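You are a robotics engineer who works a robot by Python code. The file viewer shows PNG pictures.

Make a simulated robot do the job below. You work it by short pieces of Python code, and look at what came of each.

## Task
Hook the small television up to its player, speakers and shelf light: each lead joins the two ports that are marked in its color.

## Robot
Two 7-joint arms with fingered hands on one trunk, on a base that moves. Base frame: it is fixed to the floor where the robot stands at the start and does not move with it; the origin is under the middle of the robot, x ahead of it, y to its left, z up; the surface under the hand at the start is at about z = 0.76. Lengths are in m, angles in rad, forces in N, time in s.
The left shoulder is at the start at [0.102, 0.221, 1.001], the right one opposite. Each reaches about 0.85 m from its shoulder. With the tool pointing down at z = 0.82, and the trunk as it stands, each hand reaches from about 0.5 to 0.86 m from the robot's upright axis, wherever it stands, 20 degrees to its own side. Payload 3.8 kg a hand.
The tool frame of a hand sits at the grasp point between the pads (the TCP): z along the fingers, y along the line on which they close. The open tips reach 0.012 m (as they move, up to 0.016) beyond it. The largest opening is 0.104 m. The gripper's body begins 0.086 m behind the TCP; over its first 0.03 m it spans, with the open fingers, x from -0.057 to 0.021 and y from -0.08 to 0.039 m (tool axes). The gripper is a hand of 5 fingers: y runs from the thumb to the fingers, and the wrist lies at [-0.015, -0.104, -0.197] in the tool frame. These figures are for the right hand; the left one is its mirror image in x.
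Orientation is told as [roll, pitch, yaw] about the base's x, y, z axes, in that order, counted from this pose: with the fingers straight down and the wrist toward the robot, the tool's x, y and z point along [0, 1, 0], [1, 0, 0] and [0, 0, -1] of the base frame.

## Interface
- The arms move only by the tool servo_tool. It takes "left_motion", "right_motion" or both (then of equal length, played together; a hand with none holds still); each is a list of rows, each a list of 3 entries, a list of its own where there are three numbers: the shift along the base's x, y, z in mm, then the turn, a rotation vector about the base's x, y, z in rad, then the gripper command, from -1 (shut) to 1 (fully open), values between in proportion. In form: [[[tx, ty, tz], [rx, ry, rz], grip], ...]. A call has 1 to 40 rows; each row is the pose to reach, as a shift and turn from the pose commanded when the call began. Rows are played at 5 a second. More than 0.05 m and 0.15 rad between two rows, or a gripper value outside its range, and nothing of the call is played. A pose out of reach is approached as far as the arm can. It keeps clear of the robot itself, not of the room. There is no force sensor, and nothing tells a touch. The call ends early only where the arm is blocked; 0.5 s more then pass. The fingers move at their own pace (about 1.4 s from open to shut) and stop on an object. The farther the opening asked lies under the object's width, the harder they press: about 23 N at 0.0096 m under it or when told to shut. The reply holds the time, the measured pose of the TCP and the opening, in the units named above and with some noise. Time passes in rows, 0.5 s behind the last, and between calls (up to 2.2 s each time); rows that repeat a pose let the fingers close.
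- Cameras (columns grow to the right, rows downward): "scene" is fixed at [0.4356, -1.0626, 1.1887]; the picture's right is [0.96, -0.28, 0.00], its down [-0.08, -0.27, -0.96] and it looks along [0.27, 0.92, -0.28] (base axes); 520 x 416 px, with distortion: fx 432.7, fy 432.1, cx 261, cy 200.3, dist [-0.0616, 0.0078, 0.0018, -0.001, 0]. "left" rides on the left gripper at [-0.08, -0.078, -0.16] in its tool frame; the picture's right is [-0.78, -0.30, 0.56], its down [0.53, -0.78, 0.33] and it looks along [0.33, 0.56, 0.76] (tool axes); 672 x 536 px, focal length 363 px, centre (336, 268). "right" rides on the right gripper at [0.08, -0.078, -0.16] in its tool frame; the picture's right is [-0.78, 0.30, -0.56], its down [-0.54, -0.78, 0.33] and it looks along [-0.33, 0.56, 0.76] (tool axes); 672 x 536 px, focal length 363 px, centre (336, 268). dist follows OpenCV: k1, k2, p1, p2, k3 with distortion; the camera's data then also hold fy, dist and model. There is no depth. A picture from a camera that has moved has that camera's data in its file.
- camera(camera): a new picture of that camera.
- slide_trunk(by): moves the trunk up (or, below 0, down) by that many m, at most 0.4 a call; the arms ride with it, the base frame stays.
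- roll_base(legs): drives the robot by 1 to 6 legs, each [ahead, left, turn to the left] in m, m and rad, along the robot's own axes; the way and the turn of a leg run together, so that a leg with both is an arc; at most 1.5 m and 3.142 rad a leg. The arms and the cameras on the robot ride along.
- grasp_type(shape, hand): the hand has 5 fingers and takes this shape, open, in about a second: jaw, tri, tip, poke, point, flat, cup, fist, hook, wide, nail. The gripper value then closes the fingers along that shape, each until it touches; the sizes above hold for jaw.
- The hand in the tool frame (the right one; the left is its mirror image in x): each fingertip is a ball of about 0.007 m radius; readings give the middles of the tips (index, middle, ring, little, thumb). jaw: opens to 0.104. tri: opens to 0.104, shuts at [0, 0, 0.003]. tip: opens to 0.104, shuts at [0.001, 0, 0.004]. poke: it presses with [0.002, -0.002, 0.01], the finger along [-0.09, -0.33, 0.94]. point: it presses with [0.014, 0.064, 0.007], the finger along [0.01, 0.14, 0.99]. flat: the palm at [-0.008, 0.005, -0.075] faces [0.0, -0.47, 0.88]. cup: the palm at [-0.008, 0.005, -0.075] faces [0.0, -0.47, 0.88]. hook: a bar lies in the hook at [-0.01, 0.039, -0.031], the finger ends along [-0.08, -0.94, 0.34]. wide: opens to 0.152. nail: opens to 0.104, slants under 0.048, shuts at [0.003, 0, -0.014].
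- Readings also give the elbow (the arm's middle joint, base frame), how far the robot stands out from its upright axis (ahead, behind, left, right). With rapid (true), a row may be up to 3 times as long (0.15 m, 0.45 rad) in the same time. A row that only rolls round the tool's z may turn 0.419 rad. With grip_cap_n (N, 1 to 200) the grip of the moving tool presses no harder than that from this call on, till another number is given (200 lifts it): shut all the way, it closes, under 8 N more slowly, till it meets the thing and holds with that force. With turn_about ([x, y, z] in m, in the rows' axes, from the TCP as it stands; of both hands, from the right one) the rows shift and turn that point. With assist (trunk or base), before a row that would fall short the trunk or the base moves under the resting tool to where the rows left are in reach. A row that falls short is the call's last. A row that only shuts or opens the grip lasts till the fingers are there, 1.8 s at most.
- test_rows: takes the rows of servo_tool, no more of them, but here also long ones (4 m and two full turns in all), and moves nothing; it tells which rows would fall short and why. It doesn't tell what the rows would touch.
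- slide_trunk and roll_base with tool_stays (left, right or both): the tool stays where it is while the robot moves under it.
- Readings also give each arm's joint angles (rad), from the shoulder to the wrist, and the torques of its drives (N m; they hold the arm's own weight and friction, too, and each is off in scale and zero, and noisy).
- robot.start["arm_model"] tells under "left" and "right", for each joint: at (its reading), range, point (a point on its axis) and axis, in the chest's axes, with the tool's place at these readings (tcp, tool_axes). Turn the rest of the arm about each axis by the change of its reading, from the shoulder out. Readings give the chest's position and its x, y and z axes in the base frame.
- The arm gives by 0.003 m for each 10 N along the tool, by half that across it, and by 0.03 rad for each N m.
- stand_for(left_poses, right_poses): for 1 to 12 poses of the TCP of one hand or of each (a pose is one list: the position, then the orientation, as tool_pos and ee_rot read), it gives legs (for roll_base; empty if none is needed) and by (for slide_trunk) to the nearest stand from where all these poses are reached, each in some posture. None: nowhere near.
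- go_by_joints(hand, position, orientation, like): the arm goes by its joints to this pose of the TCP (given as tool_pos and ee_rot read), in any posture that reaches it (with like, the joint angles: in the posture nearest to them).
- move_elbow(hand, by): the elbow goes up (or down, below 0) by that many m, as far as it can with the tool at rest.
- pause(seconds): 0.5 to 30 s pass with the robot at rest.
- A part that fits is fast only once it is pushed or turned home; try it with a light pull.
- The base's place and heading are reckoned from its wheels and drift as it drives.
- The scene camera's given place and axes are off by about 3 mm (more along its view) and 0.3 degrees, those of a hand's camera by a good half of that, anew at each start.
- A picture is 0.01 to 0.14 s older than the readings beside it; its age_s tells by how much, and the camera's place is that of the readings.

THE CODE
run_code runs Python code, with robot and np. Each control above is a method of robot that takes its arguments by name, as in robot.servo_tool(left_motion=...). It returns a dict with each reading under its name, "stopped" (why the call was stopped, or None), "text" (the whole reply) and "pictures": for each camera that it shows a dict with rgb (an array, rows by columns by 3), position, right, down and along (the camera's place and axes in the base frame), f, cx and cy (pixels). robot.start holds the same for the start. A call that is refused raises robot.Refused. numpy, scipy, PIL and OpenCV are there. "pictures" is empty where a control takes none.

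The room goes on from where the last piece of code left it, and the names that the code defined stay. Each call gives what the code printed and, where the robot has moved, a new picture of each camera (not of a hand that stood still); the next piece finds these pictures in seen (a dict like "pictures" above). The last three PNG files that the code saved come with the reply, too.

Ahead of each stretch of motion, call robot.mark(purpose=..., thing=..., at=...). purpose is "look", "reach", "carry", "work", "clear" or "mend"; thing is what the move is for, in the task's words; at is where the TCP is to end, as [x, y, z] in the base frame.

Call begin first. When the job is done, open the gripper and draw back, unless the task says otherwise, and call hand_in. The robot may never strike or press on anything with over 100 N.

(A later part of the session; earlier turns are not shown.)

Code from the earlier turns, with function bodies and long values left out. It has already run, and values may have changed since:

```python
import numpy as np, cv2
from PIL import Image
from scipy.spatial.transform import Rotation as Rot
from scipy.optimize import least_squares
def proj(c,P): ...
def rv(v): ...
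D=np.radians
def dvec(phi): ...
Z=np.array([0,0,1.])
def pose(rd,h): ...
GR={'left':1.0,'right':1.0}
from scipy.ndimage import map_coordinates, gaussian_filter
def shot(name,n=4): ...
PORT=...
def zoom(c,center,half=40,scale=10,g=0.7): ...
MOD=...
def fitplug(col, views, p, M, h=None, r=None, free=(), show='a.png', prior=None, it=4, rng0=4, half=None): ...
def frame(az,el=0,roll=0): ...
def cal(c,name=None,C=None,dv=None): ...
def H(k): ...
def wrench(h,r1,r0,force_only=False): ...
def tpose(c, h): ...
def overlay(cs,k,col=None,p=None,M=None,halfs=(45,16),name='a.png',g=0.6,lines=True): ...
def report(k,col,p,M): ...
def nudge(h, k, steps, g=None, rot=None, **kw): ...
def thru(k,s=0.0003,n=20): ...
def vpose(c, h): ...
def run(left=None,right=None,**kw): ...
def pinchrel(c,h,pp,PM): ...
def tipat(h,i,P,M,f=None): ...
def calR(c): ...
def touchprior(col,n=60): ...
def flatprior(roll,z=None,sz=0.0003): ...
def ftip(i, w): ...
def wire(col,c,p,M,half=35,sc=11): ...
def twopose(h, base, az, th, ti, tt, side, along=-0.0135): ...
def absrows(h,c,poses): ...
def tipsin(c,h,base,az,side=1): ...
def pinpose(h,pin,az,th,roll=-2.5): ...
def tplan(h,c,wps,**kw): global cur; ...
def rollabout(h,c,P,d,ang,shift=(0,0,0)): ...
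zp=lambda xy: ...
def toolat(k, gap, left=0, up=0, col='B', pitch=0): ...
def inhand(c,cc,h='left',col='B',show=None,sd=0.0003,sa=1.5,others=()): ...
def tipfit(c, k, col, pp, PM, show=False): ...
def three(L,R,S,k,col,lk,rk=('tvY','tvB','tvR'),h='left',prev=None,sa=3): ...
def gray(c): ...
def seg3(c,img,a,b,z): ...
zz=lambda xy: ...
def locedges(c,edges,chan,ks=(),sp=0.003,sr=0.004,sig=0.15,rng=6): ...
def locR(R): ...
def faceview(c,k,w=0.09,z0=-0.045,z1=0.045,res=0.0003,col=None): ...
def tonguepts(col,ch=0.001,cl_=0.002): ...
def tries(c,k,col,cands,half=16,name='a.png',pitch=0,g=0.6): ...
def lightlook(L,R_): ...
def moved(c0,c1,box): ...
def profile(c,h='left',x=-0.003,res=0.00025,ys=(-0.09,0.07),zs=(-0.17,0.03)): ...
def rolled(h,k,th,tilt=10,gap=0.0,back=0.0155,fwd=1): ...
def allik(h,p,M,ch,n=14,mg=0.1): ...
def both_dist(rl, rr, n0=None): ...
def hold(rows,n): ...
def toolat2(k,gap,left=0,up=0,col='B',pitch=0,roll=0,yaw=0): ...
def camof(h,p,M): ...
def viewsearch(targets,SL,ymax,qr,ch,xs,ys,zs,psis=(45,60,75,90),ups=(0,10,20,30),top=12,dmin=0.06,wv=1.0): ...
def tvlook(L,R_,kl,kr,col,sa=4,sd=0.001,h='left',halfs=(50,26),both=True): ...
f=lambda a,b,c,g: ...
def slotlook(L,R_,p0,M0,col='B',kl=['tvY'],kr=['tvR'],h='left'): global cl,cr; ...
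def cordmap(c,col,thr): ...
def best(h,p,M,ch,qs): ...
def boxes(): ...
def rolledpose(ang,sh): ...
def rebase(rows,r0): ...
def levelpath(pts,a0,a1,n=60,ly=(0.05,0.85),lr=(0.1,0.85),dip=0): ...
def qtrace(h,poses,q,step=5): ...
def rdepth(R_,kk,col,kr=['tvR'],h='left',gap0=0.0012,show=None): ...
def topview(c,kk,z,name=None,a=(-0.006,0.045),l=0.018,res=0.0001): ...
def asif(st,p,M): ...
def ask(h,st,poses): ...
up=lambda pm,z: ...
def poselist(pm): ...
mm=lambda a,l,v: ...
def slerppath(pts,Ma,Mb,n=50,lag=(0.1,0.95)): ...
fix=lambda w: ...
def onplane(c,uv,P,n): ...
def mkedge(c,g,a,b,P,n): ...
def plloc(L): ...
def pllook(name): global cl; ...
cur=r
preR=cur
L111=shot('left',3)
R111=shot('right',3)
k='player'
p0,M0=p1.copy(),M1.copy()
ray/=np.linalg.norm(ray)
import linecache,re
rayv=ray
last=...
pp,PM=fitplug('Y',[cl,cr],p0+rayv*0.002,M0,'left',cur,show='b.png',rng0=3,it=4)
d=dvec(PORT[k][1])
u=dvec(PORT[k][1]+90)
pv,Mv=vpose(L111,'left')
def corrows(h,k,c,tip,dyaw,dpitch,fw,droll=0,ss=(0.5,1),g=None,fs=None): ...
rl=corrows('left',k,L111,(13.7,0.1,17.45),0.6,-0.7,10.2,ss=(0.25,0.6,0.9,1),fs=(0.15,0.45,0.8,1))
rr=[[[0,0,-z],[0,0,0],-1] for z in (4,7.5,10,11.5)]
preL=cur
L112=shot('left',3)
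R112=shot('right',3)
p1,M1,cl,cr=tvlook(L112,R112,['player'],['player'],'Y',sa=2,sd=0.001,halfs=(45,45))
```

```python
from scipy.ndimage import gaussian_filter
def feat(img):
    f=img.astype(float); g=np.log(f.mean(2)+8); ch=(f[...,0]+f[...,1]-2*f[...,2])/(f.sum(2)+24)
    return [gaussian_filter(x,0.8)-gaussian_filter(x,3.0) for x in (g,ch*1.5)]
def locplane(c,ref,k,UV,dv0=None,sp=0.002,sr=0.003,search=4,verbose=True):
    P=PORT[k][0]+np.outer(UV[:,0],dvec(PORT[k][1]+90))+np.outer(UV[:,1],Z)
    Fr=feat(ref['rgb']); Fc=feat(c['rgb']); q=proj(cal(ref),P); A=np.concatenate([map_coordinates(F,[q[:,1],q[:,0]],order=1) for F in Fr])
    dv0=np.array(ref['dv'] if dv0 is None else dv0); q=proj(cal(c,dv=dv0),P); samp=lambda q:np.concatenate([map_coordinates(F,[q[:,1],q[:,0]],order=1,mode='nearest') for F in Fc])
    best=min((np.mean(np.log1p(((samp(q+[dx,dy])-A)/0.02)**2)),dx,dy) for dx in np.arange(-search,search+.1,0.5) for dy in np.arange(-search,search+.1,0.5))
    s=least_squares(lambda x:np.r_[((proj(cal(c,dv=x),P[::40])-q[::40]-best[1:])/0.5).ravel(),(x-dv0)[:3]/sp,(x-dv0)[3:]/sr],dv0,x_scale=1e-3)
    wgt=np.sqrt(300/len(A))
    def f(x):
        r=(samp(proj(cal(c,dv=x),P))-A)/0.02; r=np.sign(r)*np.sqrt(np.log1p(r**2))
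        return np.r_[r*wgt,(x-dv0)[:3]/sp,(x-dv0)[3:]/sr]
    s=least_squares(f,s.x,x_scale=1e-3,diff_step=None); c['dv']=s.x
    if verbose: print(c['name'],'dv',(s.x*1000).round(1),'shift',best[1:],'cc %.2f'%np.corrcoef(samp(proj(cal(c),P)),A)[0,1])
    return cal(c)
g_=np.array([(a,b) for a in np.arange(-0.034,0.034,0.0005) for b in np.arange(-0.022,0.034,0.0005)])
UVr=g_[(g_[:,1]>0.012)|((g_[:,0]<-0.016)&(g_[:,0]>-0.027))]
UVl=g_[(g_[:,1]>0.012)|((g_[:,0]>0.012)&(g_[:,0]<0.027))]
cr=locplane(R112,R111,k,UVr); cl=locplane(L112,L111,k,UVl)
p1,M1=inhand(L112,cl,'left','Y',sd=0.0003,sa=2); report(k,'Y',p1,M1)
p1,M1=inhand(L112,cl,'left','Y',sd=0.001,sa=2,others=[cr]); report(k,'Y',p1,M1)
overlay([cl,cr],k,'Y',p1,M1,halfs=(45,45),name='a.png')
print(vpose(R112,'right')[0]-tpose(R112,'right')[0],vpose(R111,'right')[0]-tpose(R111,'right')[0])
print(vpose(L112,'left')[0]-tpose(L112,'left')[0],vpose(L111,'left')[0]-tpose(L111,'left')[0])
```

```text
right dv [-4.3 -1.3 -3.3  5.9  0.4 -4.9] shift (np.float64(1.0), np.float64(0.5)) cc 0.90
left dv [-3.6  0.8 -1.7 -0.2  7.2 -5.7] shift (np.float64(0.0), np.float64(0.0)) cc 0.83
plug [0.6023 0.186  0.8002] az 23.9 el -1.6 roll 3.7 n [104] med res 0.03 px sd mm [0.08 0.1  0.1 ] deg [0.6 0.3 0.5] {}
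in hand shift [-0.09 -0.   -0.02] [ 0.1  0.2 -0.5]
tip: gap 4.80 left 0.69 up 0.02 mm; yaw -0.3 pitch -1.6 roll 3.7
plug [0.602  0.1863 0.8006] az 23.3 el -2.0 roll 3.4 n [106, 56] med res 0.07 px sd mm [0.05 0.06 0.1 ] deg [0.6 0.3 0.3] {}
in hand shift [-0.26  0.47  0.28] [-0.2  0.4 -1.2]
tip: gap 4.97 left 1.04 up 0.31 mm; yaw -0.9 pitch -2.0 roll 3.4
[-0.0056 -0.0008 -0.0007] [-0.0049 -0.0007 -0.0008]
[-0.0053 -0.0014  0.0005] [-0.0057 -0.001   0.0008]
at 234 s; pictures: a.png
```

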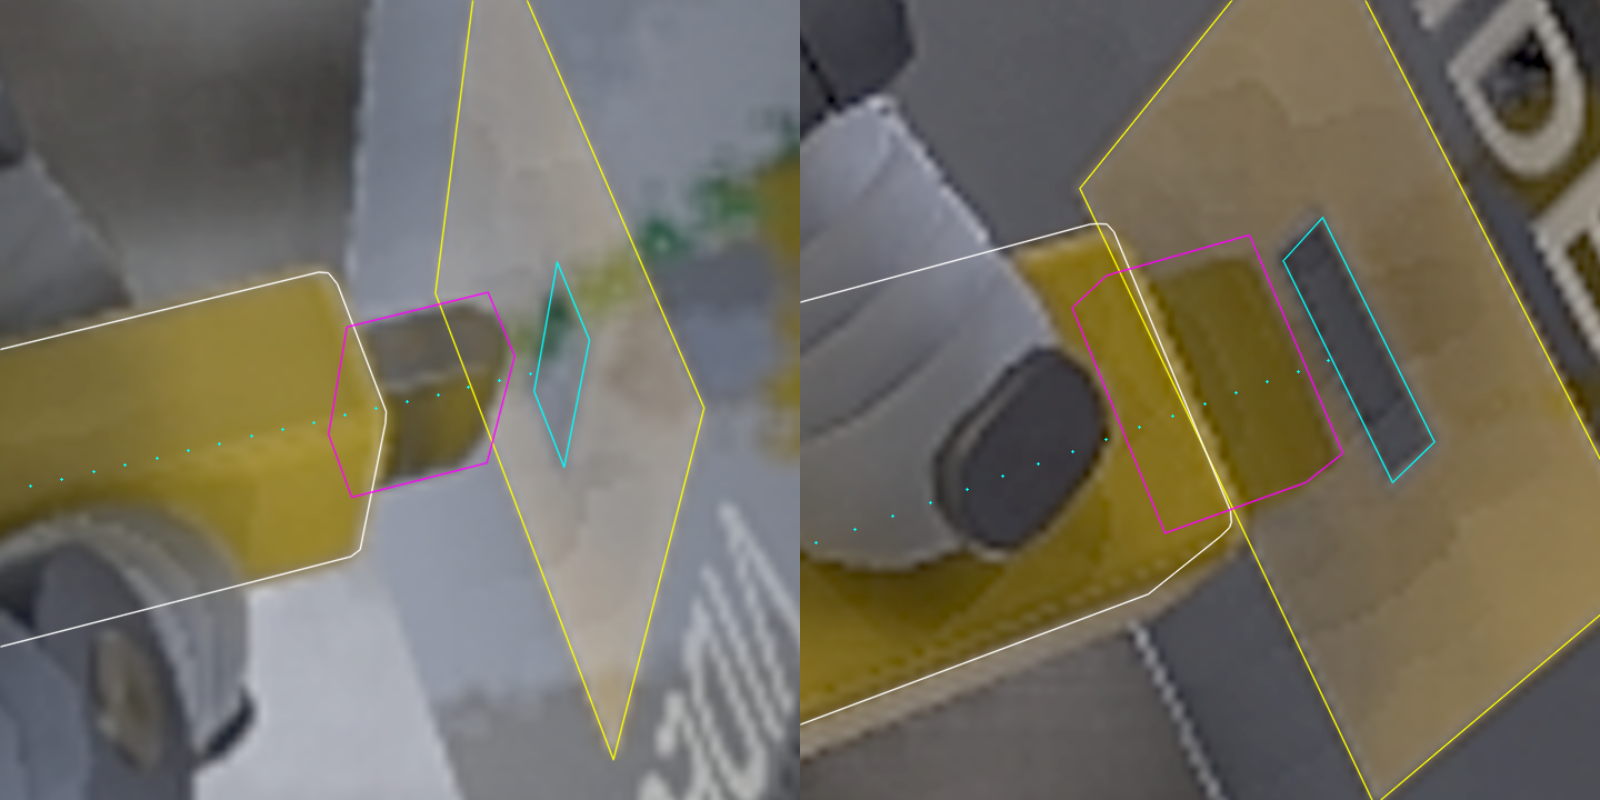

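```python
rl=corrows('left',k,L112,(4.8,0.5,-0.05),-0.3,-0.3,7.8,ss=(0.8,1,1),fs=(0.35,0.7,1))
rr=[[[0,0,-z],[0,0,0],-1] for z in (1.2,2,2)]
robot.mark(purpose="work",thing="yellow plug into the player's port",at=[float(x) for x in pose(cur,'left')[0]+0.02*d])
preL=cur
r=run(left=rl,right=rr)
print('wR',wrench('right',cur,preR,True).round(1),'wL',wrench('left',cur,preL,True).round(1), cur['right_fingertips'])
L113=shot('left',3); R113=shot('right',3)
def pllook(L,R_,Lr,Rr,show=True):
    global cl,cr
    cr=locplane(R_,R111,k,UVr,dv0=Rr['dv']); cl=locplane(L,L111,k,UVl,dv0=Lr['dv'])
    p1,M1=inhand(L,cl,'left','Y',sd=0.0003,sa=3); report(k,'Y',p1,M1)
    print('vis-odo R',((vpose(R_,'right')[0]-tpose(R_,'right')[0])*1000).round(1),'L',((vpose(L,'left')[0]-tpose(L,'left')[0])*1000).round(1))
    overlay([cl,cr],k,'Y',p1,M1,halfs=(45,45),name='a.png'); return p1,M1
p1,M1=pllook(L113,R113,L112,R112)
```

```text
t 234.8 stopped None
left [0.594  0.1848 0.8016] [0.065 1.461 2.675] w 0.0128 q [ 1.85  1.55 -1.76  2.22 -1.92  0.58  0.28] tau [ 7.33  0.53  8.13 -0.38 -0.44 -1.12  0.05]
right [0.667  0.1826 0.844 ] [-0.004 -0.323  1.135] w 0.0 q [ 1.79 -0.09 -1.39  0.94  1.53 -0.7  -0.2 ] tau [11.57 -0.75  4.12  1.47 -0.1  -0.67 -0.2 ]
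["left joints allow a turn about the tool's z of: [0.524, -5.061]", "right joints allow a turn about the tool's z of: [1.396, -0.349]"]
 meas-cmd [-1.9 -0.9  0.6 -1.7  2.6 -6.4]
 meas-cmd [ 2.  -0.1  5.5  6.4 -7.2 -0.7]
wR [0.6 1.8 8.9] wL [-4.3  0.2  0.3] [[0.0075, 0.0039, 0.0042], [-0.0125, 0.0038, 0.003], [-0.0278, 0.0038, 0.0007], [-0.0427, 0.0063, -0.0125], [-0.0016, 0.0036, 0.0003]]
right dv [-3.5 -1.4 -3.1  6.6  0.6 -4.8] shift (np.float64(-1.5), np.float64(0.0)) cc 0.86
left dv [-4.8  0.9 -1.6 -1.   8.2 -6.6] shift (np.float64(3.0), np.float64(0.5)) cc 0.71
plug [0.6082 0.1874 0.8004] az 24.2 el -1.5 roll 3.7 n [57] med res 0.02 px sd mm [0.08 0.11 0.11] deg [0.9 0.4 0.7] {}
in hand shift [-0.81 -0.07 -0.21] [ 0.2  0.1 -0.1]
tip: gap -1.13 left -0.37 up 0.22 mm; yaw -0.0 pitch -1.5 roll 3.7
vis-odo R [-5.  -0.9 -0.4] L [-6.6 -1.9  0. ]
at 235 s; pictures: scene, left, a.png
```

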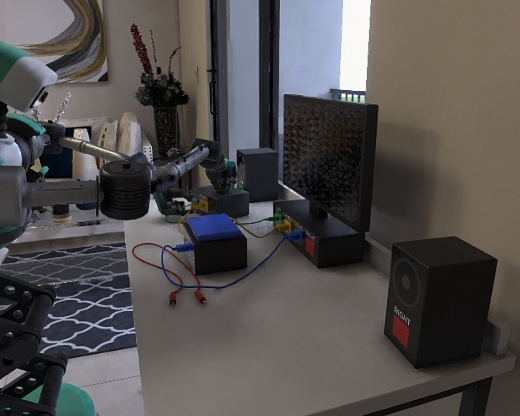

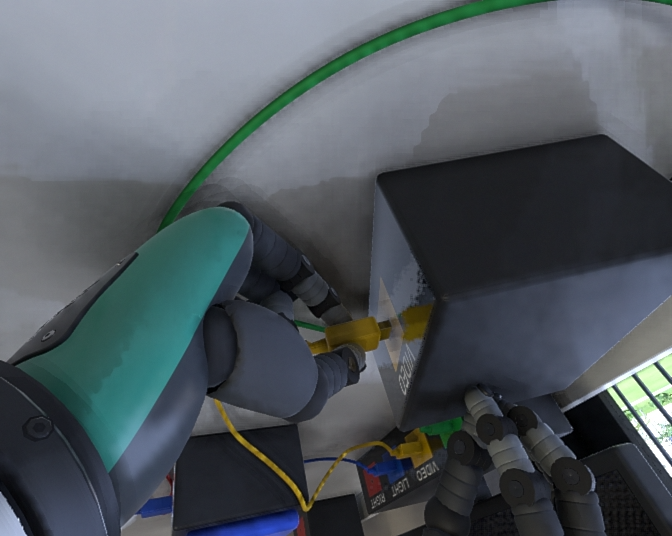

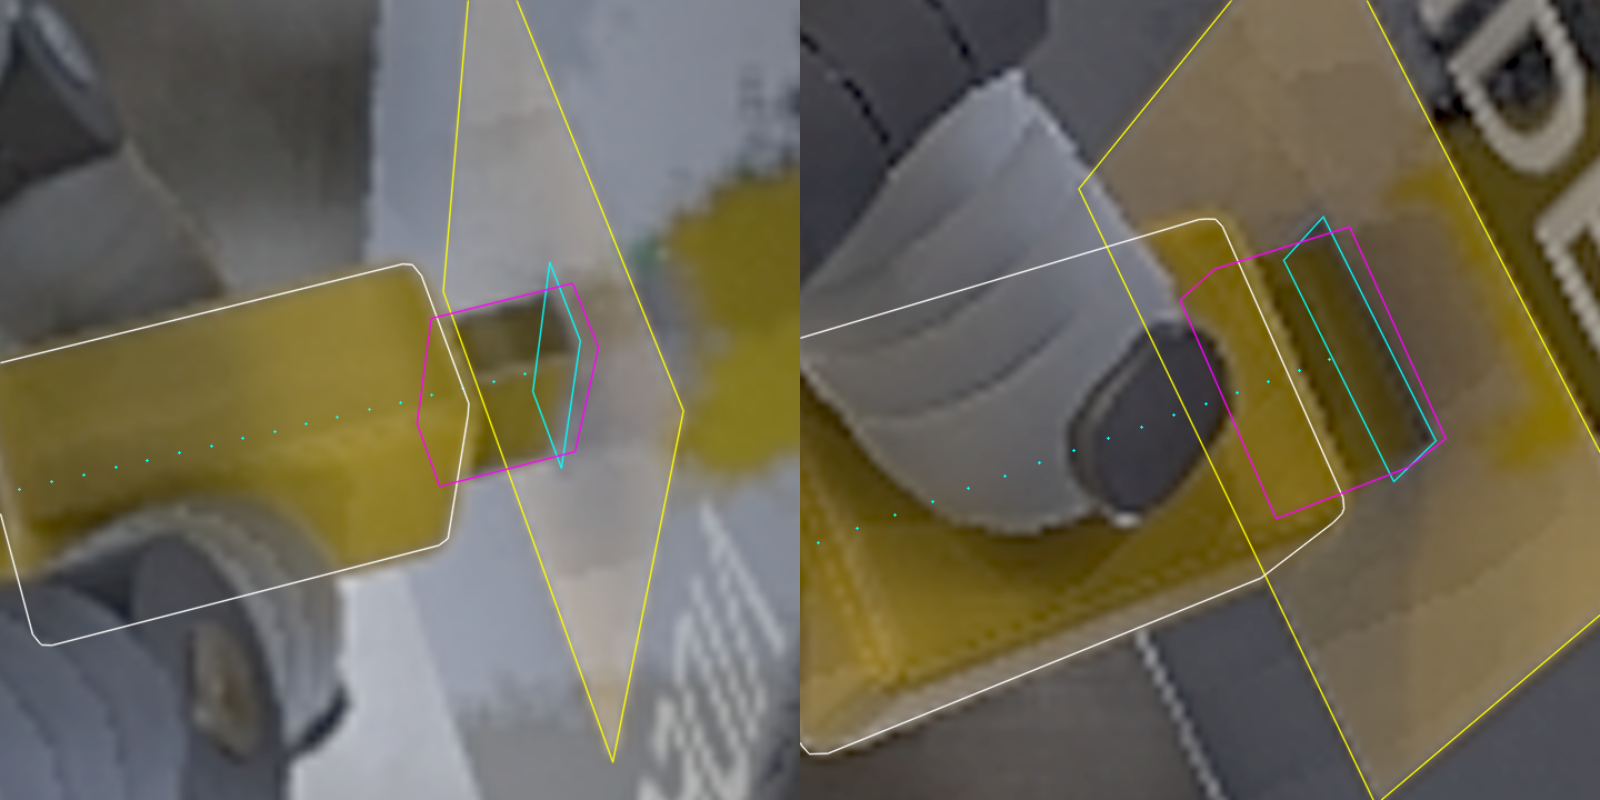

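```python
st=[(2.5,-0.1,0),(5.5,-0.3,0),(8.5,-0.5,0),(11,-0.7,0),(13,-0.8,0)]
rl=[[[float(a) for a in d*s_[0]+u*s_[1]+Z*s_[2]],[0,0,0],-1] for s_ in st]
rr=[[[float(a) for a in -d*z-Z*z],[0,0,0],-1] for z in (0.4,0.8,1,1,1)]
r=run(left=rl,right=rr)
print('wR',wrench('right',cur,preR,True).round(1),'wL',wrench('left',cur,preL,True).round(1), cur['left_fingertips'])
L114=shot('left',3); R114=shot('right',3)
p1,M1=pllook(L114,R114,L113,R113)
```

```text
t 236.3 stopped None
left [0.6002 0.1872 0.8003] [0.042 1.462 2.656] w 0.0139 q [ 1.85  1.53 -1.75  2.19 -1.91  0.58  0.27] tau [10.59  0.93 10.9  -4.76 -1.52 -1.76  0.28]
right [0.6644 0.1821 0.8441] [-0.002 -0.327  1.135] w 0.0 q [ 1.82 -0.08 -1.43  0.95  1.57 -0.68 -0.19] tau [11.07 -0.72  3.77  2.16  0.26 -1.15 -0.17]
["left joints allow a turn about the tool's z of: [0.698, -5.061]", "right joints allow a turn about the tool's z of: [1.396, -0.349]"]
 meas-cmd [-7.9 -3.1 -0.7  0.1  0.5 -2.5]
 meas-cmd [ 0.3 -0.1  6.6 10.8 -7.1 -0.1]
wR [3.6 3.9 8.5] wL [-17.2  -2.8  -0. ] [[-0.0027, 0.0096, 0.0028], [0.008, -0.002, -0.0592], [0.0259, -0.004, -0.0646], [0.0368, -0.0061, -0.0711], [0.0005, -0.0102, 0.0007]]
right dv [-4.6 -2.  -3.   6.7  0.9 -6.2] shift (np.float64(2.5), np.float64(1.5)) cc 0.86
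left dv [-5.2  0.5 -2.1 -1.9  8.1 -5.1] shift (np.float64(0.5), np.float64(1.0)) cc 0.55
plug [0.6135 0.189  0.7991] az 23.5 el -2.0 roll 4.3 n [48] med res 0.07 px sd mm [0.12 0.14 0.17] deg [1.  0.9 0.9] {}
in hand shift [-2.52 -0.19 -0.77] [ 0.7  0.7 -1.1]
tip: gap -6.70 left -1.22 up -1.21 mm; yaw -0.7 pitch -2.0 roll 4.3
vis-odo R [-5.9 -0.  -1. ] L [-7.1 -1.5 -0.2]
at 236 s; pictures: scene, left, a.png
```

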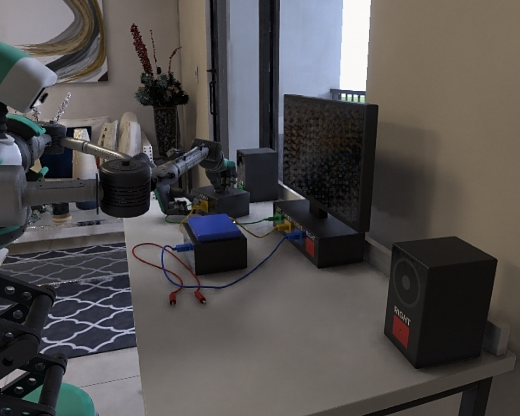

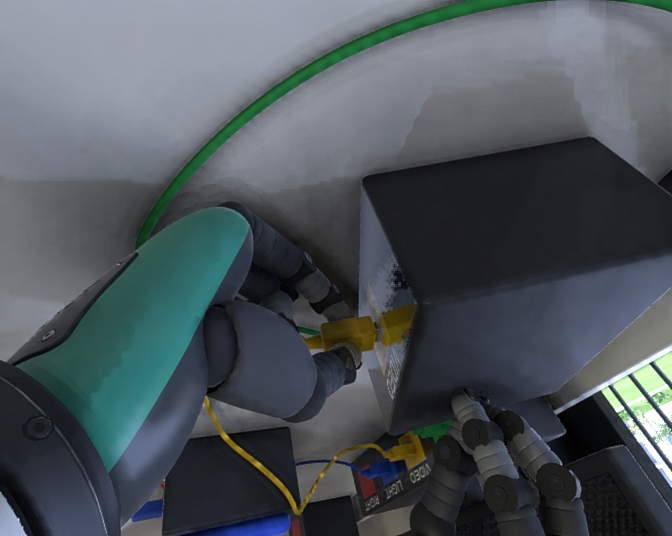

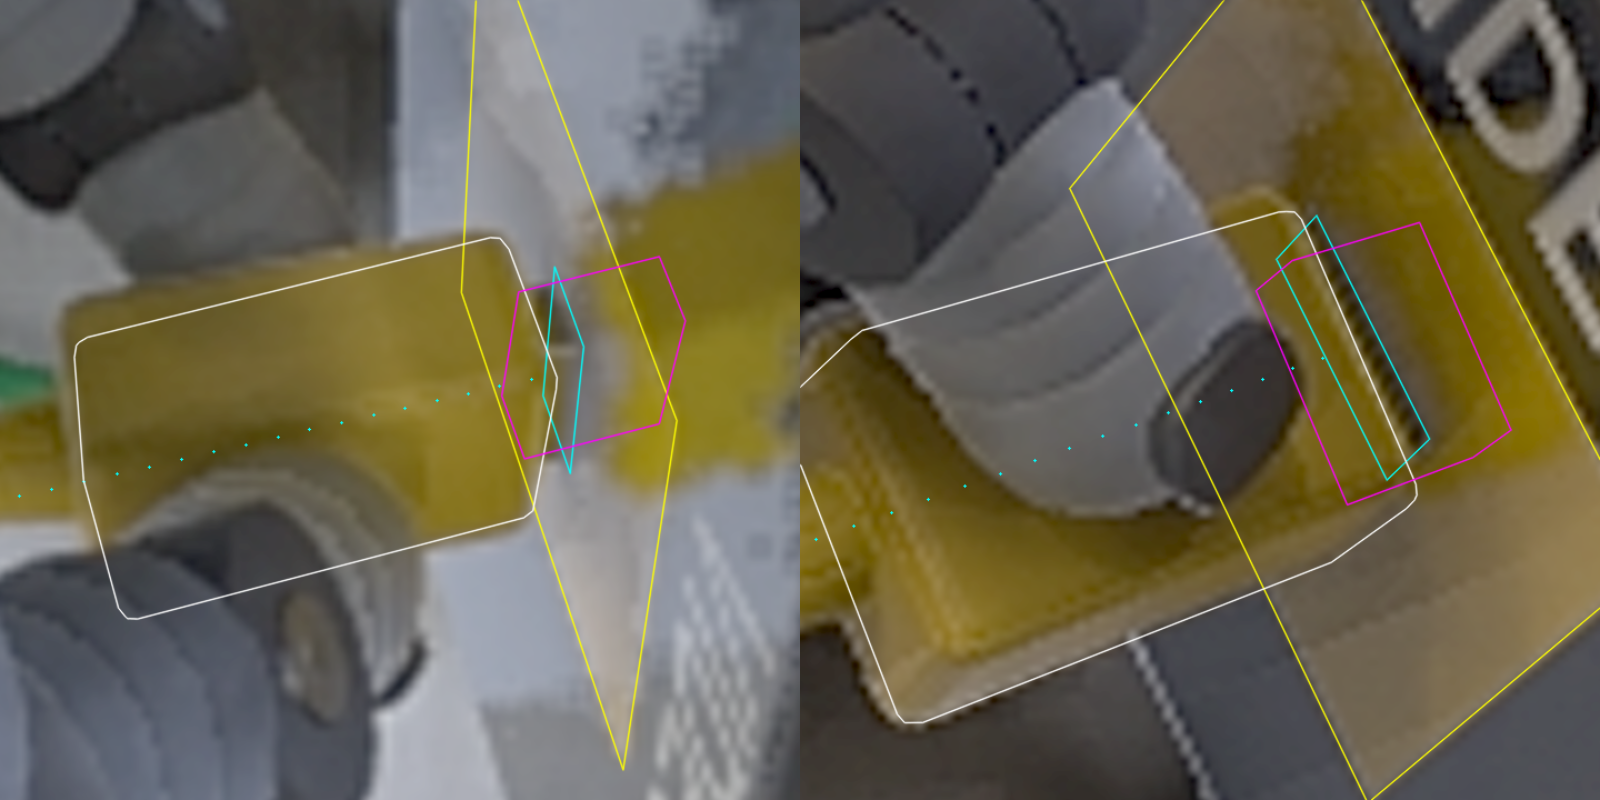

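```python
r=nudge('left',k,[(2.2,-0.1,0.1),(4.5,-0.2,0.2)])
print('wR',wrench('right',cur,preR,True).round(1),'wL',wrench('left',cur,preL,True).round(1), cur['left_fingertips'])
L115=shot('left',3); R115=shot('right',3)
p1,M1=pllook(L115,R115,L114,R114)
a=[zoom(c,proj(cal(c),H(k)-0.005*d),30,13,0.6)[0] for c in (L114,L115,R114,R115)]
Image.fromarray(np.vstack([np.hstack(a[:2]),np.hstack(a[2:])])).save('b.png')
```

```text
t 237.3 stopped None
left [0.6056 0.1889 0.8004] [0.039 1.463 2.652] w 0.0139 q [ 1.85  1.52 -1.75  2.17 -1.89  0.58  0.25] tau [10.74  0.79 11.01 -4.2  -1.24 -1.72  0.19]
["left joints allow a turn about the tool's z of: [0.698, -5.061]"]
 meas-cmd [-6.7 -3.  -0.8 -0.1 -0.5 -3.5]
wR [3.4 3.6 8.4] wL [-13.8  -2.9  -1.2] [[-0.0033, 0.0101, 0.0032], [0.008, -0.002, -0.0592], [0.0259, -0.004, -0.0646], [0.0368, -0.0061, -0.0711], [0.0023, -0.0113, 0.0014]]
right dv [-6.  -2.  -4.6  7.3  2.  -6.7] shift (np.float64(4.0), np.float64(-1.0)) cc 0.86
left dv [-6.2  1.5 -2.  -1.7  9.1 -3.5] shift (np.float64(2.0), np.float64(-2.0)) cc 0.56
plug [0.6189 0.1906 0.7993] az 23.9 el 0.4 roll 3.5 n [28] med res 0.05 px sd mm [0.35 0.25 0.16] deg [0.9 0.7 1. ] {}
in hand shift [-0.44  0.17 -0.58] [-0.1 -1.8 -0.6]
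tip: gap -12.23 left -1.94 up -0.61 mm; yaw -0.3 pitch 0.4 roll 3.5
vis-odo R [-8.1 -0.7 -1.1] L [-7.9 -2.6  0.2]
at 237 s; pictures: scene, left, a.png, b.png
```

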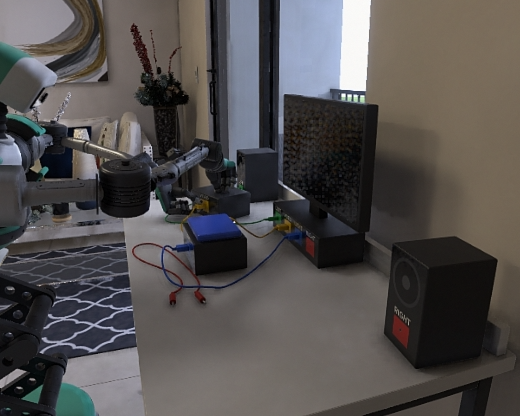

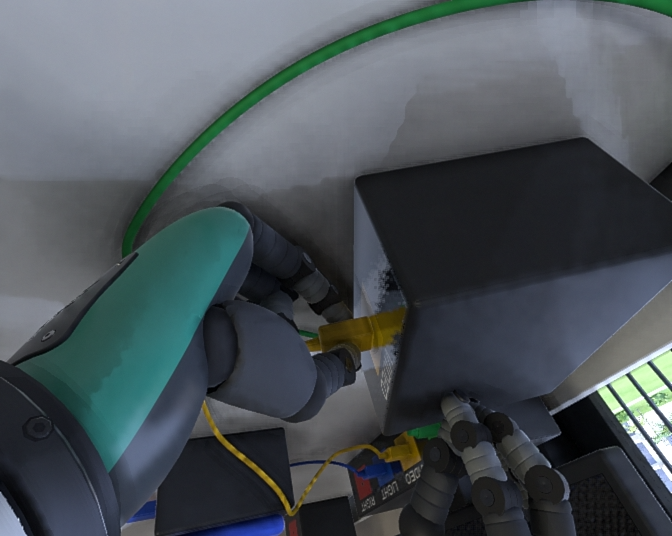

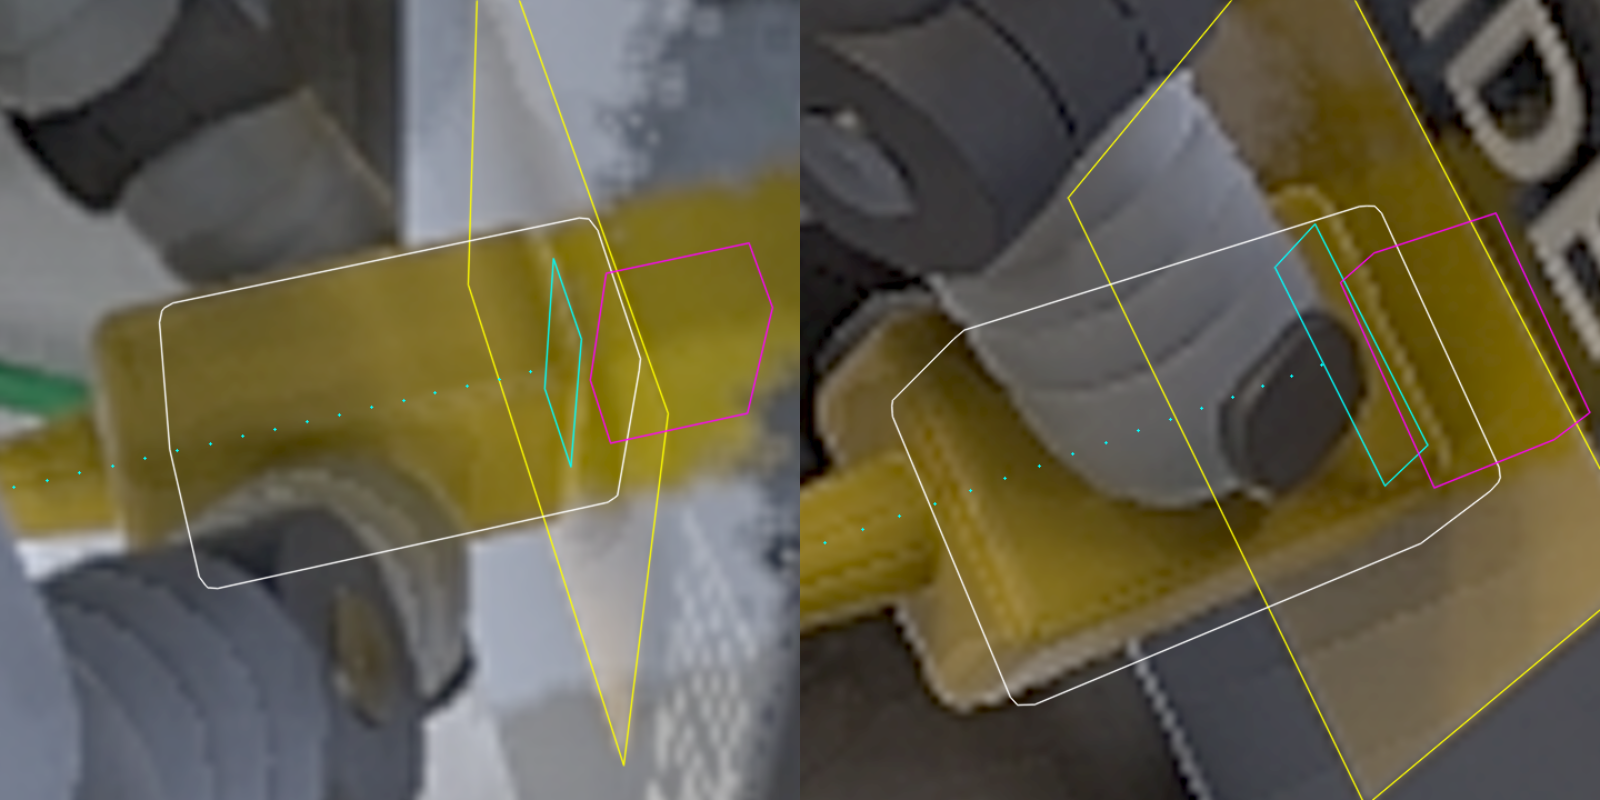

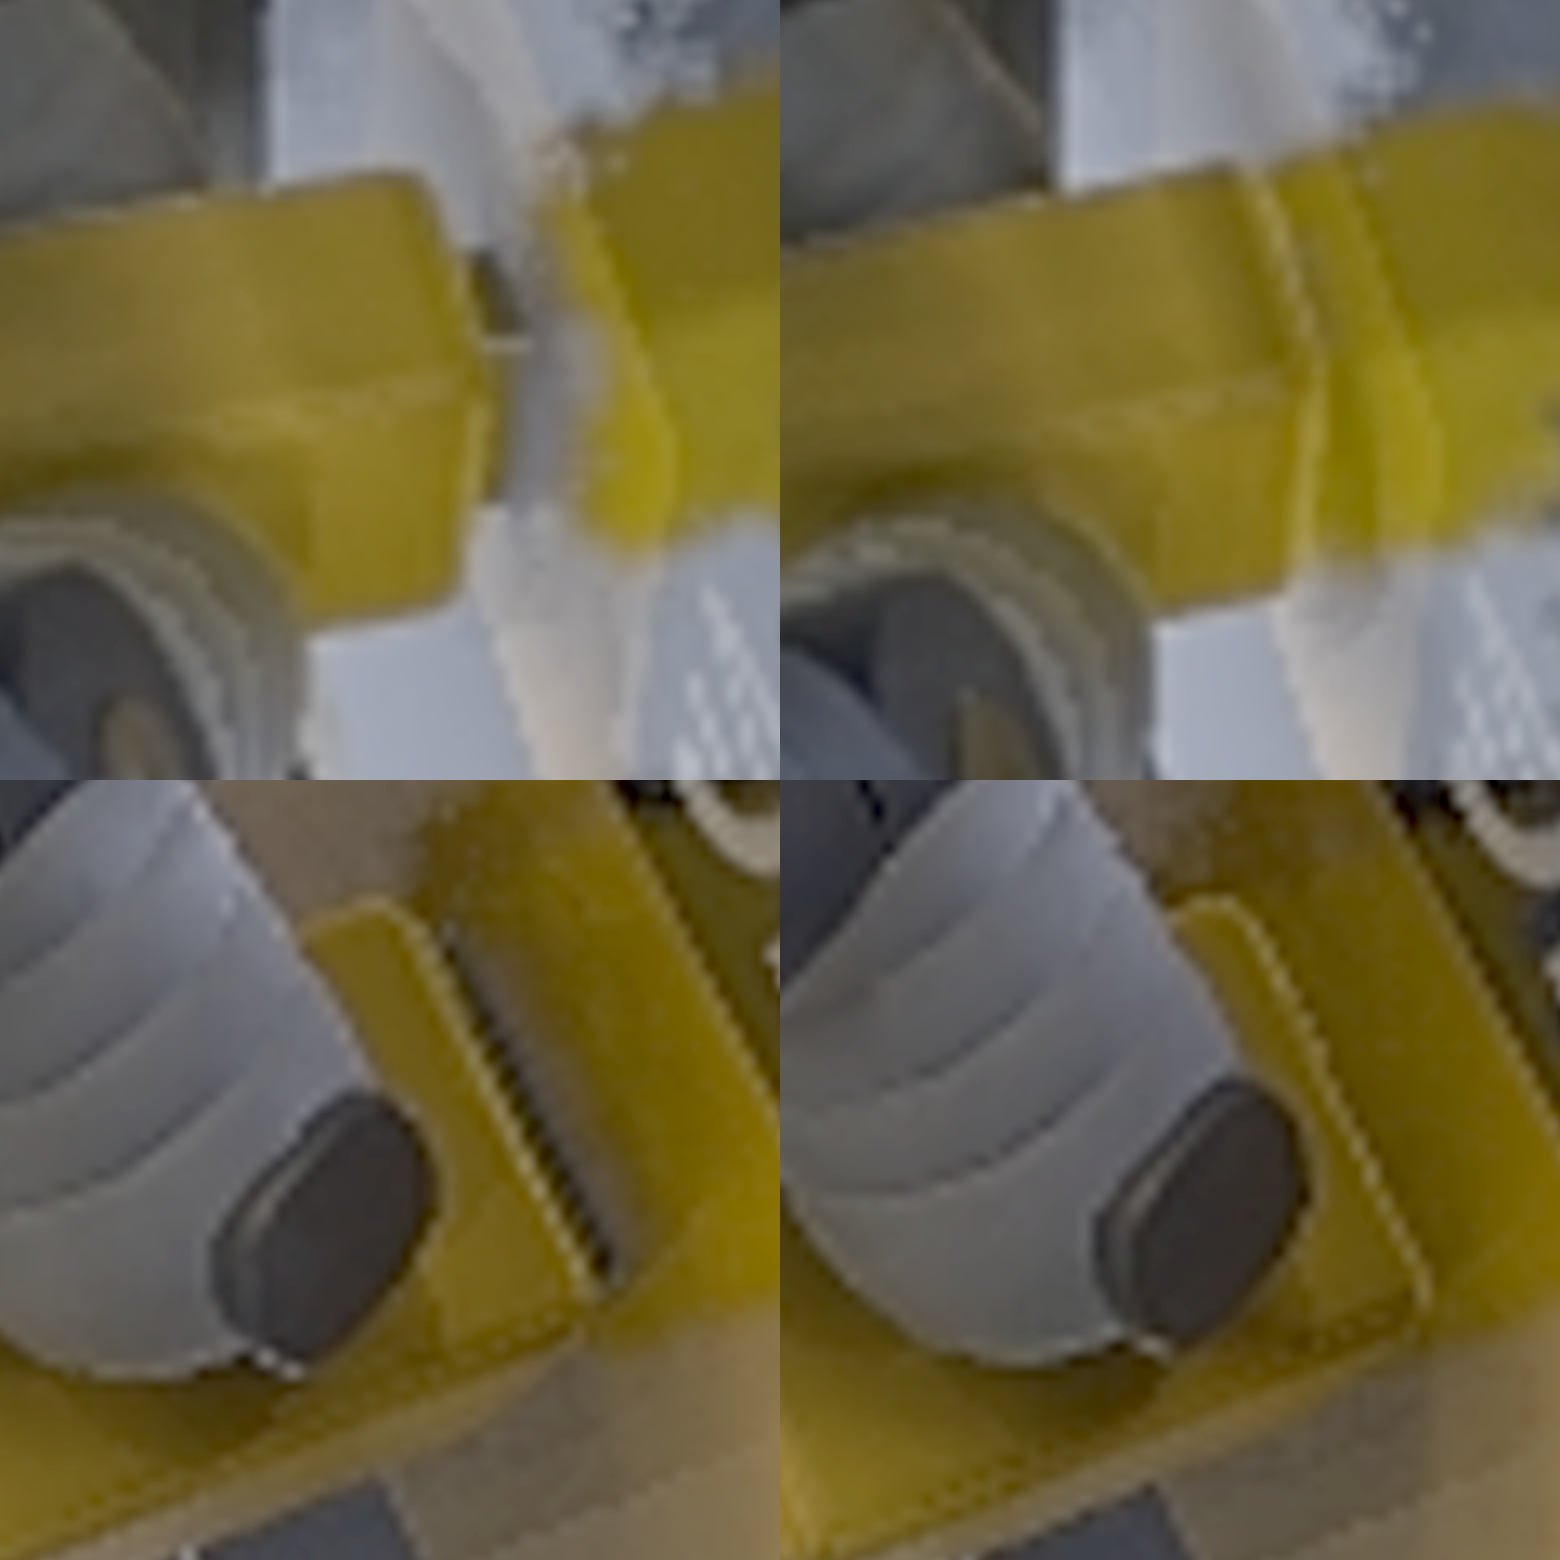

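```python
def depth(cs,kk,col,h='left',gap0=0.001,r=None,roll=0):
    M0=frame(PORT[kk][1],0,roll)
    pr=lambda p,M:np.r_[thru(kk)(p,M),np.tile(Rot.from_matrix(M0.T@M).as_rotvec()/D(1.5),20)]
    pp,PM=fitplug(col,cs,H(kk)-gap0*M0[:,0],M0,h,r or cur,show=None,prior=pr,rng0=3); report(kk,col,pp,PM); return pp,PM
depth([cl],k,'Y',roll=2); depth([cr],k,'Y',roll=2)
pp,PM=depth([cl,cr],k,'Y',roll=2); overlay([cl,cr],k,'Y',pp,PM,halfs=(50,50),name='a.png'); pinchrel(L115,'left',pp,PM)
```

```text
plug [0.6149 0.1904 0.8001] az 24.2 el -0.1 roll 2.3 n [66] med res 0.06 px sd mm [0.19 0.21 0.11] deg [0.5 0.3 0.5] {}
tip: gap -8.47 left -0.37 up 0.11 mm; yaw 0.0 pitch -0.1 roll 2.3
plug [0.615  0.1906 0.7999] az 24.2 el -0.1 roll 1.8 n [93] med res 0.03 px sd mm [0.1 0.1 0.1] deg [0.4 0.5 0.3] {}
tip: gap -8.64 left -0.23 up -0.03 mm; yaw -0.0 pitch -0.1 roll 1.8
plug [0.6149 0.1905 0.8001] az 24.0 el -0.2 roll 2.1 n [66, 93] med res 0.08 px sd mm [0.07 0.08 0.08] deg [0.4 0.3 0.3] {}
tip: gap -8.54 left -0.38 up 0.10 mm; yaw -0.2 pitch -0.2 roll 2.1
pinch in the plug frame [-14.6   0.6  -0.9] tips [[-12.8, 3.3, -11.1], [-17.0, 0.4, 10.5]]
at 237 s; pictures: a.png
```

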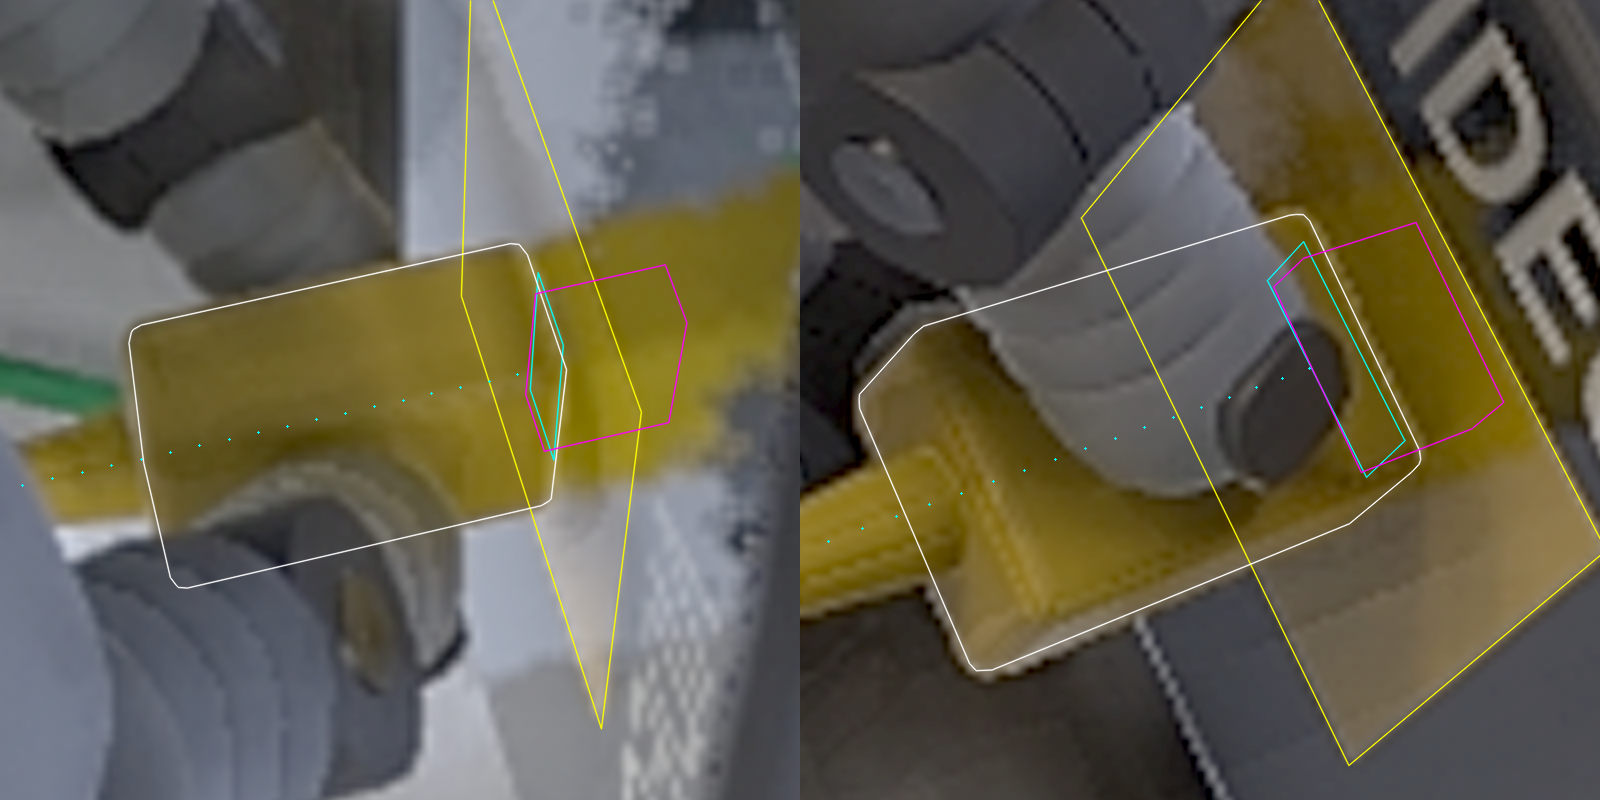

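```python
r=nudge('left',k,[(-4,0.3,0),(-8,0.6,0),(-10.5,0.8,0)])
print('wR',wrench('right',cur,preR,True).round(1),'wL',wrench('left',cur,preL,True).round(1), cur['left_fingertips'])
L116=shot('left',3); R116=shot('right',3)
cr=locplane(R116,R111,k,UVr,dv0=R115['dv']); cl=locplane(L116,L111,k,UVl,dv0=L115['dv'])
print('vis-odo R',((vpose(R116,'right')[0]-tpose(R116,'right')[0])*1000).round(1),'L',((vpose(L116,'left')[0]-tpose(L116,'left')[0])*1000).round(1))
depth([cl],k,'Y',roll=2); depth([cr],k,'Y',roll=2)
pp,PM=depth([cl,cr],k,'Y',roll=2); overlay([cl,cr],k,'Y',pp,PM,halfs=(50,50),name='a.png'); pinchrel(L116,'left',pp,PM)
```

```text
t 238.1 stopped None
left [0.6043 0.1878 0.8004] [0.023 1.465 2.639] w 0.014 q [ 1.84  1.53 -1.74  2.19 -1.91  0.58  0.27] tau [ 6.26 -0.86  7.78  2.82  0.17 -0.69 -0.06]
["left joints allow a turn about the tool's z of: [0.524, -5.061]"]
 meas-cmd [ 1.9 -0.6 -0.8  0.5 -3.1 -0.6]
wR [-0.4  2.1 10.5] wL [ 5.6  1.2 -1.6] [[-0.0033, 0.0101, 0.0032], [0.008, -0.002, -0.0592], [0.0259, -0.004, -0.0646], [0.0368, -0.0061, -0.0711], [-0.0006, -0.0114, 0.0021]]
right dv [-6.7 -1.6 -4.9  7.4  1.  -5.6] shift (np.float64(1.0), np.float64(-1.0)) cc 0.85
left dv [-5.9  2.4 -2.8 -1.7  9.  -4.4] shift (np.float64(-0.5), np.float64(-2.5)) cc 0.62
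vis-odo R [-8.6 -1.  -1.5] L [-8.  -2.6  1.5]
plug [0.6147 0.1902 0.8001] az 24.5 el -0.5 roll 2.4 n [58] med res 0.10 px sd mm [0.3  0.25 0.13] deg [0.5 0.4 0.5] {}
tip: gap -8.21 left -0.44 up 0.08 mm; yaw 0.3 pitch -0.5 roll 2.4
plug [0.6151 0.1907 0.7999] az 23.9 el -0.2 roll 1.8 n [88] med res 0.06 px sd mm [0.1  0.11 0.1 ] deg [0.4 0.5 0.3] {}
tip: gap -8.82 left -0.22 up -0.04 mm; yaw -0.3 pitch -0.2 roll 1.8
plug [0.6149 0.1905 0.8002] az 23.9 el -1.0 roll 2.1 n [60, 87] med res 0.15 px sd mm [0.08 0.08 0.11] deg [0.4 0.4 0.3] {}
tip: gap -8.58 left -0.39 up 0.08 mm; yaw -0.3 pitch -1.0 roll 2.1
pinch in the plug frame [-17.    0.8  -0.8] tips [[-15.0, 3.5, -10.9], [-16.8, 1.7, 10.6]]
at 238 s; pictures: scene, a.png
```

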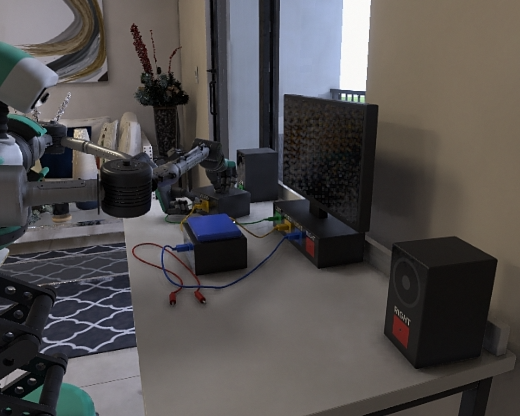

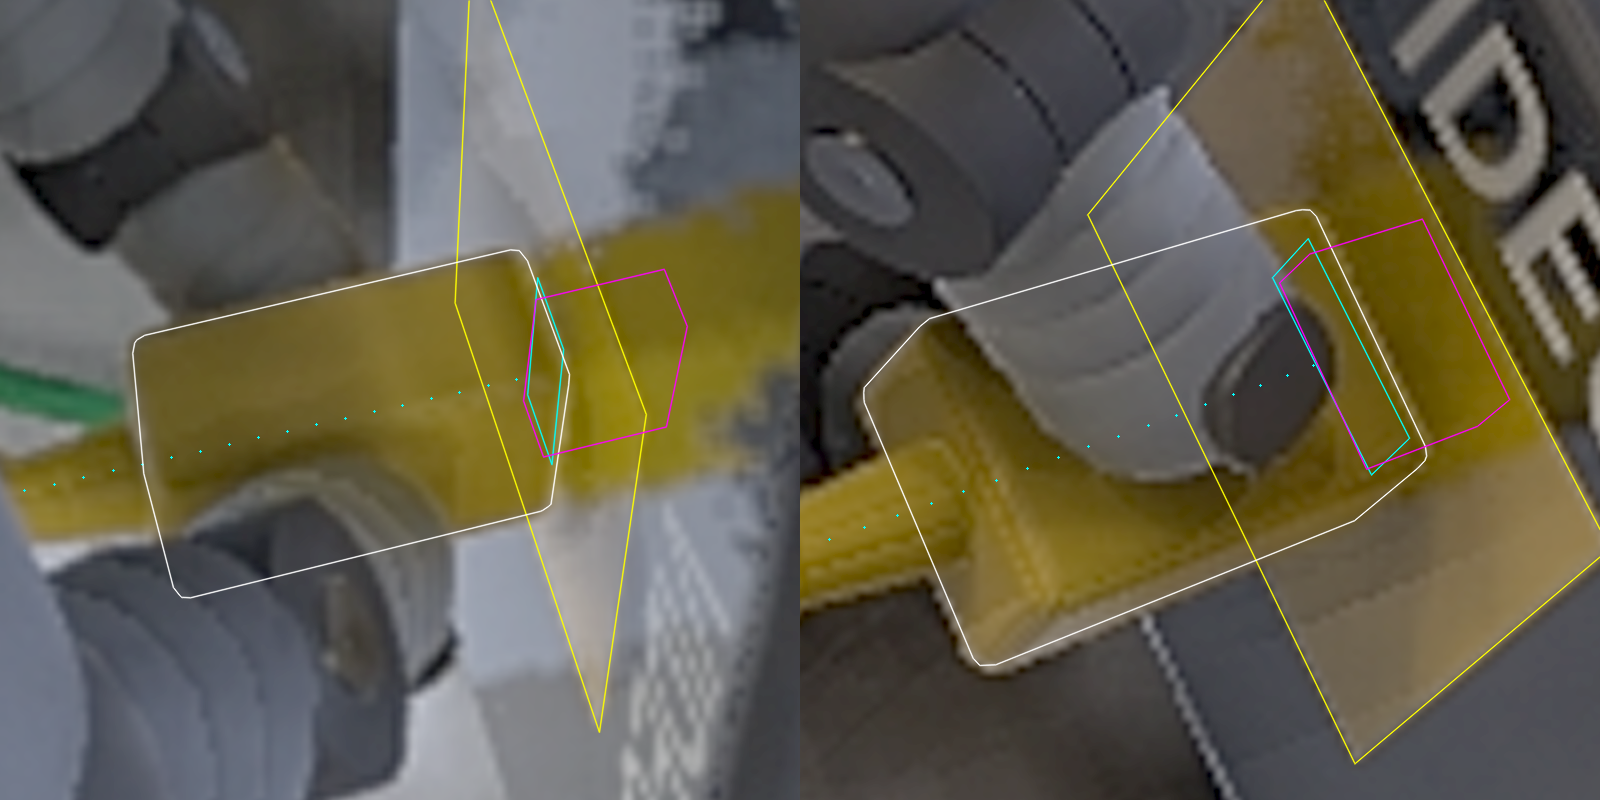

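```python
SRC={int(re.sub(r'\D','',kk)):''.join(linecache.cache[kk][2]) for kk in linecache.cache if str(kk).startswith('code') and len(linecache.cache[kk])==4 and re.sub(r'\D','',kk)}
print(len(SRC),max(SRC))
for i in sorted(SRC):
    s=SRC[i]
    ms=re.findall(r'robot\.mark\(purpose=["\'](\w+)["\'],\s*thing=["\']([^"]*?)["\'],',s)
    if ms or 'run(' in s or 'roll_base' in s: print(i,len(s),ms[:2],'BASE' if 'roll_base' in s else '')
```

```text
255 254
7 132 [('reach', 'green lead')] 
10 2855 [] 
11 265 [('reach', 'green lead')] 
17 248 [] 
18 441 [] 
19 496 [('carry', 'green lead')] 
25 282 [] 
28 441 [('mend', 'green lead')] 
29 438 [] 
32 490 [] 
34 727 [] 
37 382 [] 
38 340 [] 
39 450 [('carry', 'green lead')] 
42 549 [('mend', 'green lead')] 
43 205 [] 
44 324 [] 
47 1181 [('carry', 'green lead')] 
49 999 [('work', 'green lead into the left speaker')] 
52 246 [('mend', 'green lead into the left speaker')] 
53 471 [] 
54 567 [] 
56 709 [('work', 'green lead into the left speaker')] 
57 656 [('mend', 'green lead into the left speaker')] 
58 348 [] 
59 254 [('work', 'green lead into the left speaker')] 
62 340 [('clear', 'green lead')] 
64 687 [('reach', 'green lead')] 
65 1006 [] 
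66 925 [('mend', 'green lead')] 
67 345 [] 
68 297 [('carry', 'green lead')] 
70 68 [] 
73 960 [('work', 'green lead into the TV')] 
76 907 [('reach', 'green lead, rear of the plug')] 
77 360 [] 
78 385 [('work', 'green lead into the TV')] 
84 434 [('work', 'green plug into the television')] 
85 504 [('clear', 'green plug in the television')] 
99 203 [('reach', 'blue lead, first plug')] 
105 172 [('clear', 'right elbow, away from the cabinet')] 
106 223 [('reach', 'blue lead, first plug')] BASE
109 560 [('reach', 'blue lead, first plug')] 
110 959 [('work', 'blue plug, tipped flat to match the slot')] 
112 264 [] 
114 558 [] 
116 555 [('reach', 'blue lead, first plug')] 
118 860 [('mend', 'blue plug, which springs back on edge')] 
121 1028 [('work', 'blue plug, pressed flat for the pinch')] 
123 631 [('reach', 'blue lead, first plug')] 
124 399 [] 
125 668 [('carry', 'blue lead, first plug, to the shelf light')] 
128 349 [('mend', 'blue plug, to free the yellow cord caught behind it')] 
131 323 [('mend', 'blue lead, drawn out from under the yellow cord')] 
133 666 [('mend', 'blue plug, levelled in the pinch')] 
134 664 [] 
135 978 [] 
136 612 [] 
137 765 [] 
140 345 [('carry', 'blue lead, first plug, to the shelf light')] 
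144 902 [('work', 'blue plug into the shelf light')] 
151 428 [('look', "the shelf light's slot and the blue plug")] 
153 564 [('work', 'blue plug into the shelf light')] 
158 260 [('work', 'blue lead plug into the shelf light')] 
159 276 [('work', 'blue lead plug in the shelf light: light pull')] 
168 370 [('reach', 'the other plug of the blue lead')] 
171 558 [('reach', 'the other plug of the blue lead')] 
172 448 [] 
174 268 [('carry', 'blue lead plug to the TV')] 
178 140 [('carry', 'blue lead plug to the TV')] 
182 269 [('work', 'blue lead plug into the TV')] 
186 719 [('mend', 'blue lead plug in the TV: new hold after the pinch slid')] 
187 562 [] 
188 325 [('work', 'blue lead plug into the TV')] 
190 385 [('work', 'blue lead plug in the TV: light pull')] 
198 621 [('clear', 'blue lead plug in the TV'), ('reach', 'a plug of the yellow lead')] 
200 643 [('reach', 'a plug of the yellow lead')] 
201 350 [] 
205 346 [('carry', 'yellow lead plug to the TV')] 
207 406 [('carry', 'yellow lead plug to the TV')] 
208 288 [('work', 'yellow lead plug into the TV')] 
213 282 [] 
214 340 [('work', 'yellow lead plug in the TV: light pull')] 
220 1342 [('clear', 'yellow lead plug in the TV'), ('reach', 'the other plug of the yellow lead')] 
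221 454 [('reach', 'the other plug of the yellow lead')] BASE
223 452 [('reach', 'the other plug of the yellow lead')] 
224 405 [] 
226 206 [('carry', 'yellow lead plug to the player')] 
228 861 [('carry', 'yellow lead plug to the player')] 
229 522 [('work', 'yellow lead plug into the player')] 
234 903 [] BASE
235 303 [('mend', 'the player slid: get the other hand to it to steady it')] 
236 400 [] BASE
241 408 [('reach', 'player (to steady it)')] 
246 1207 [('carry', "yellow plug to the player's port, the right hand steadying the player")] 
249 902 [('work', "yellow plug into the player's port")] 
250 434 [] 
254 430 [] BASE
at 238 s; pictures: none, as the robot has not moved
```

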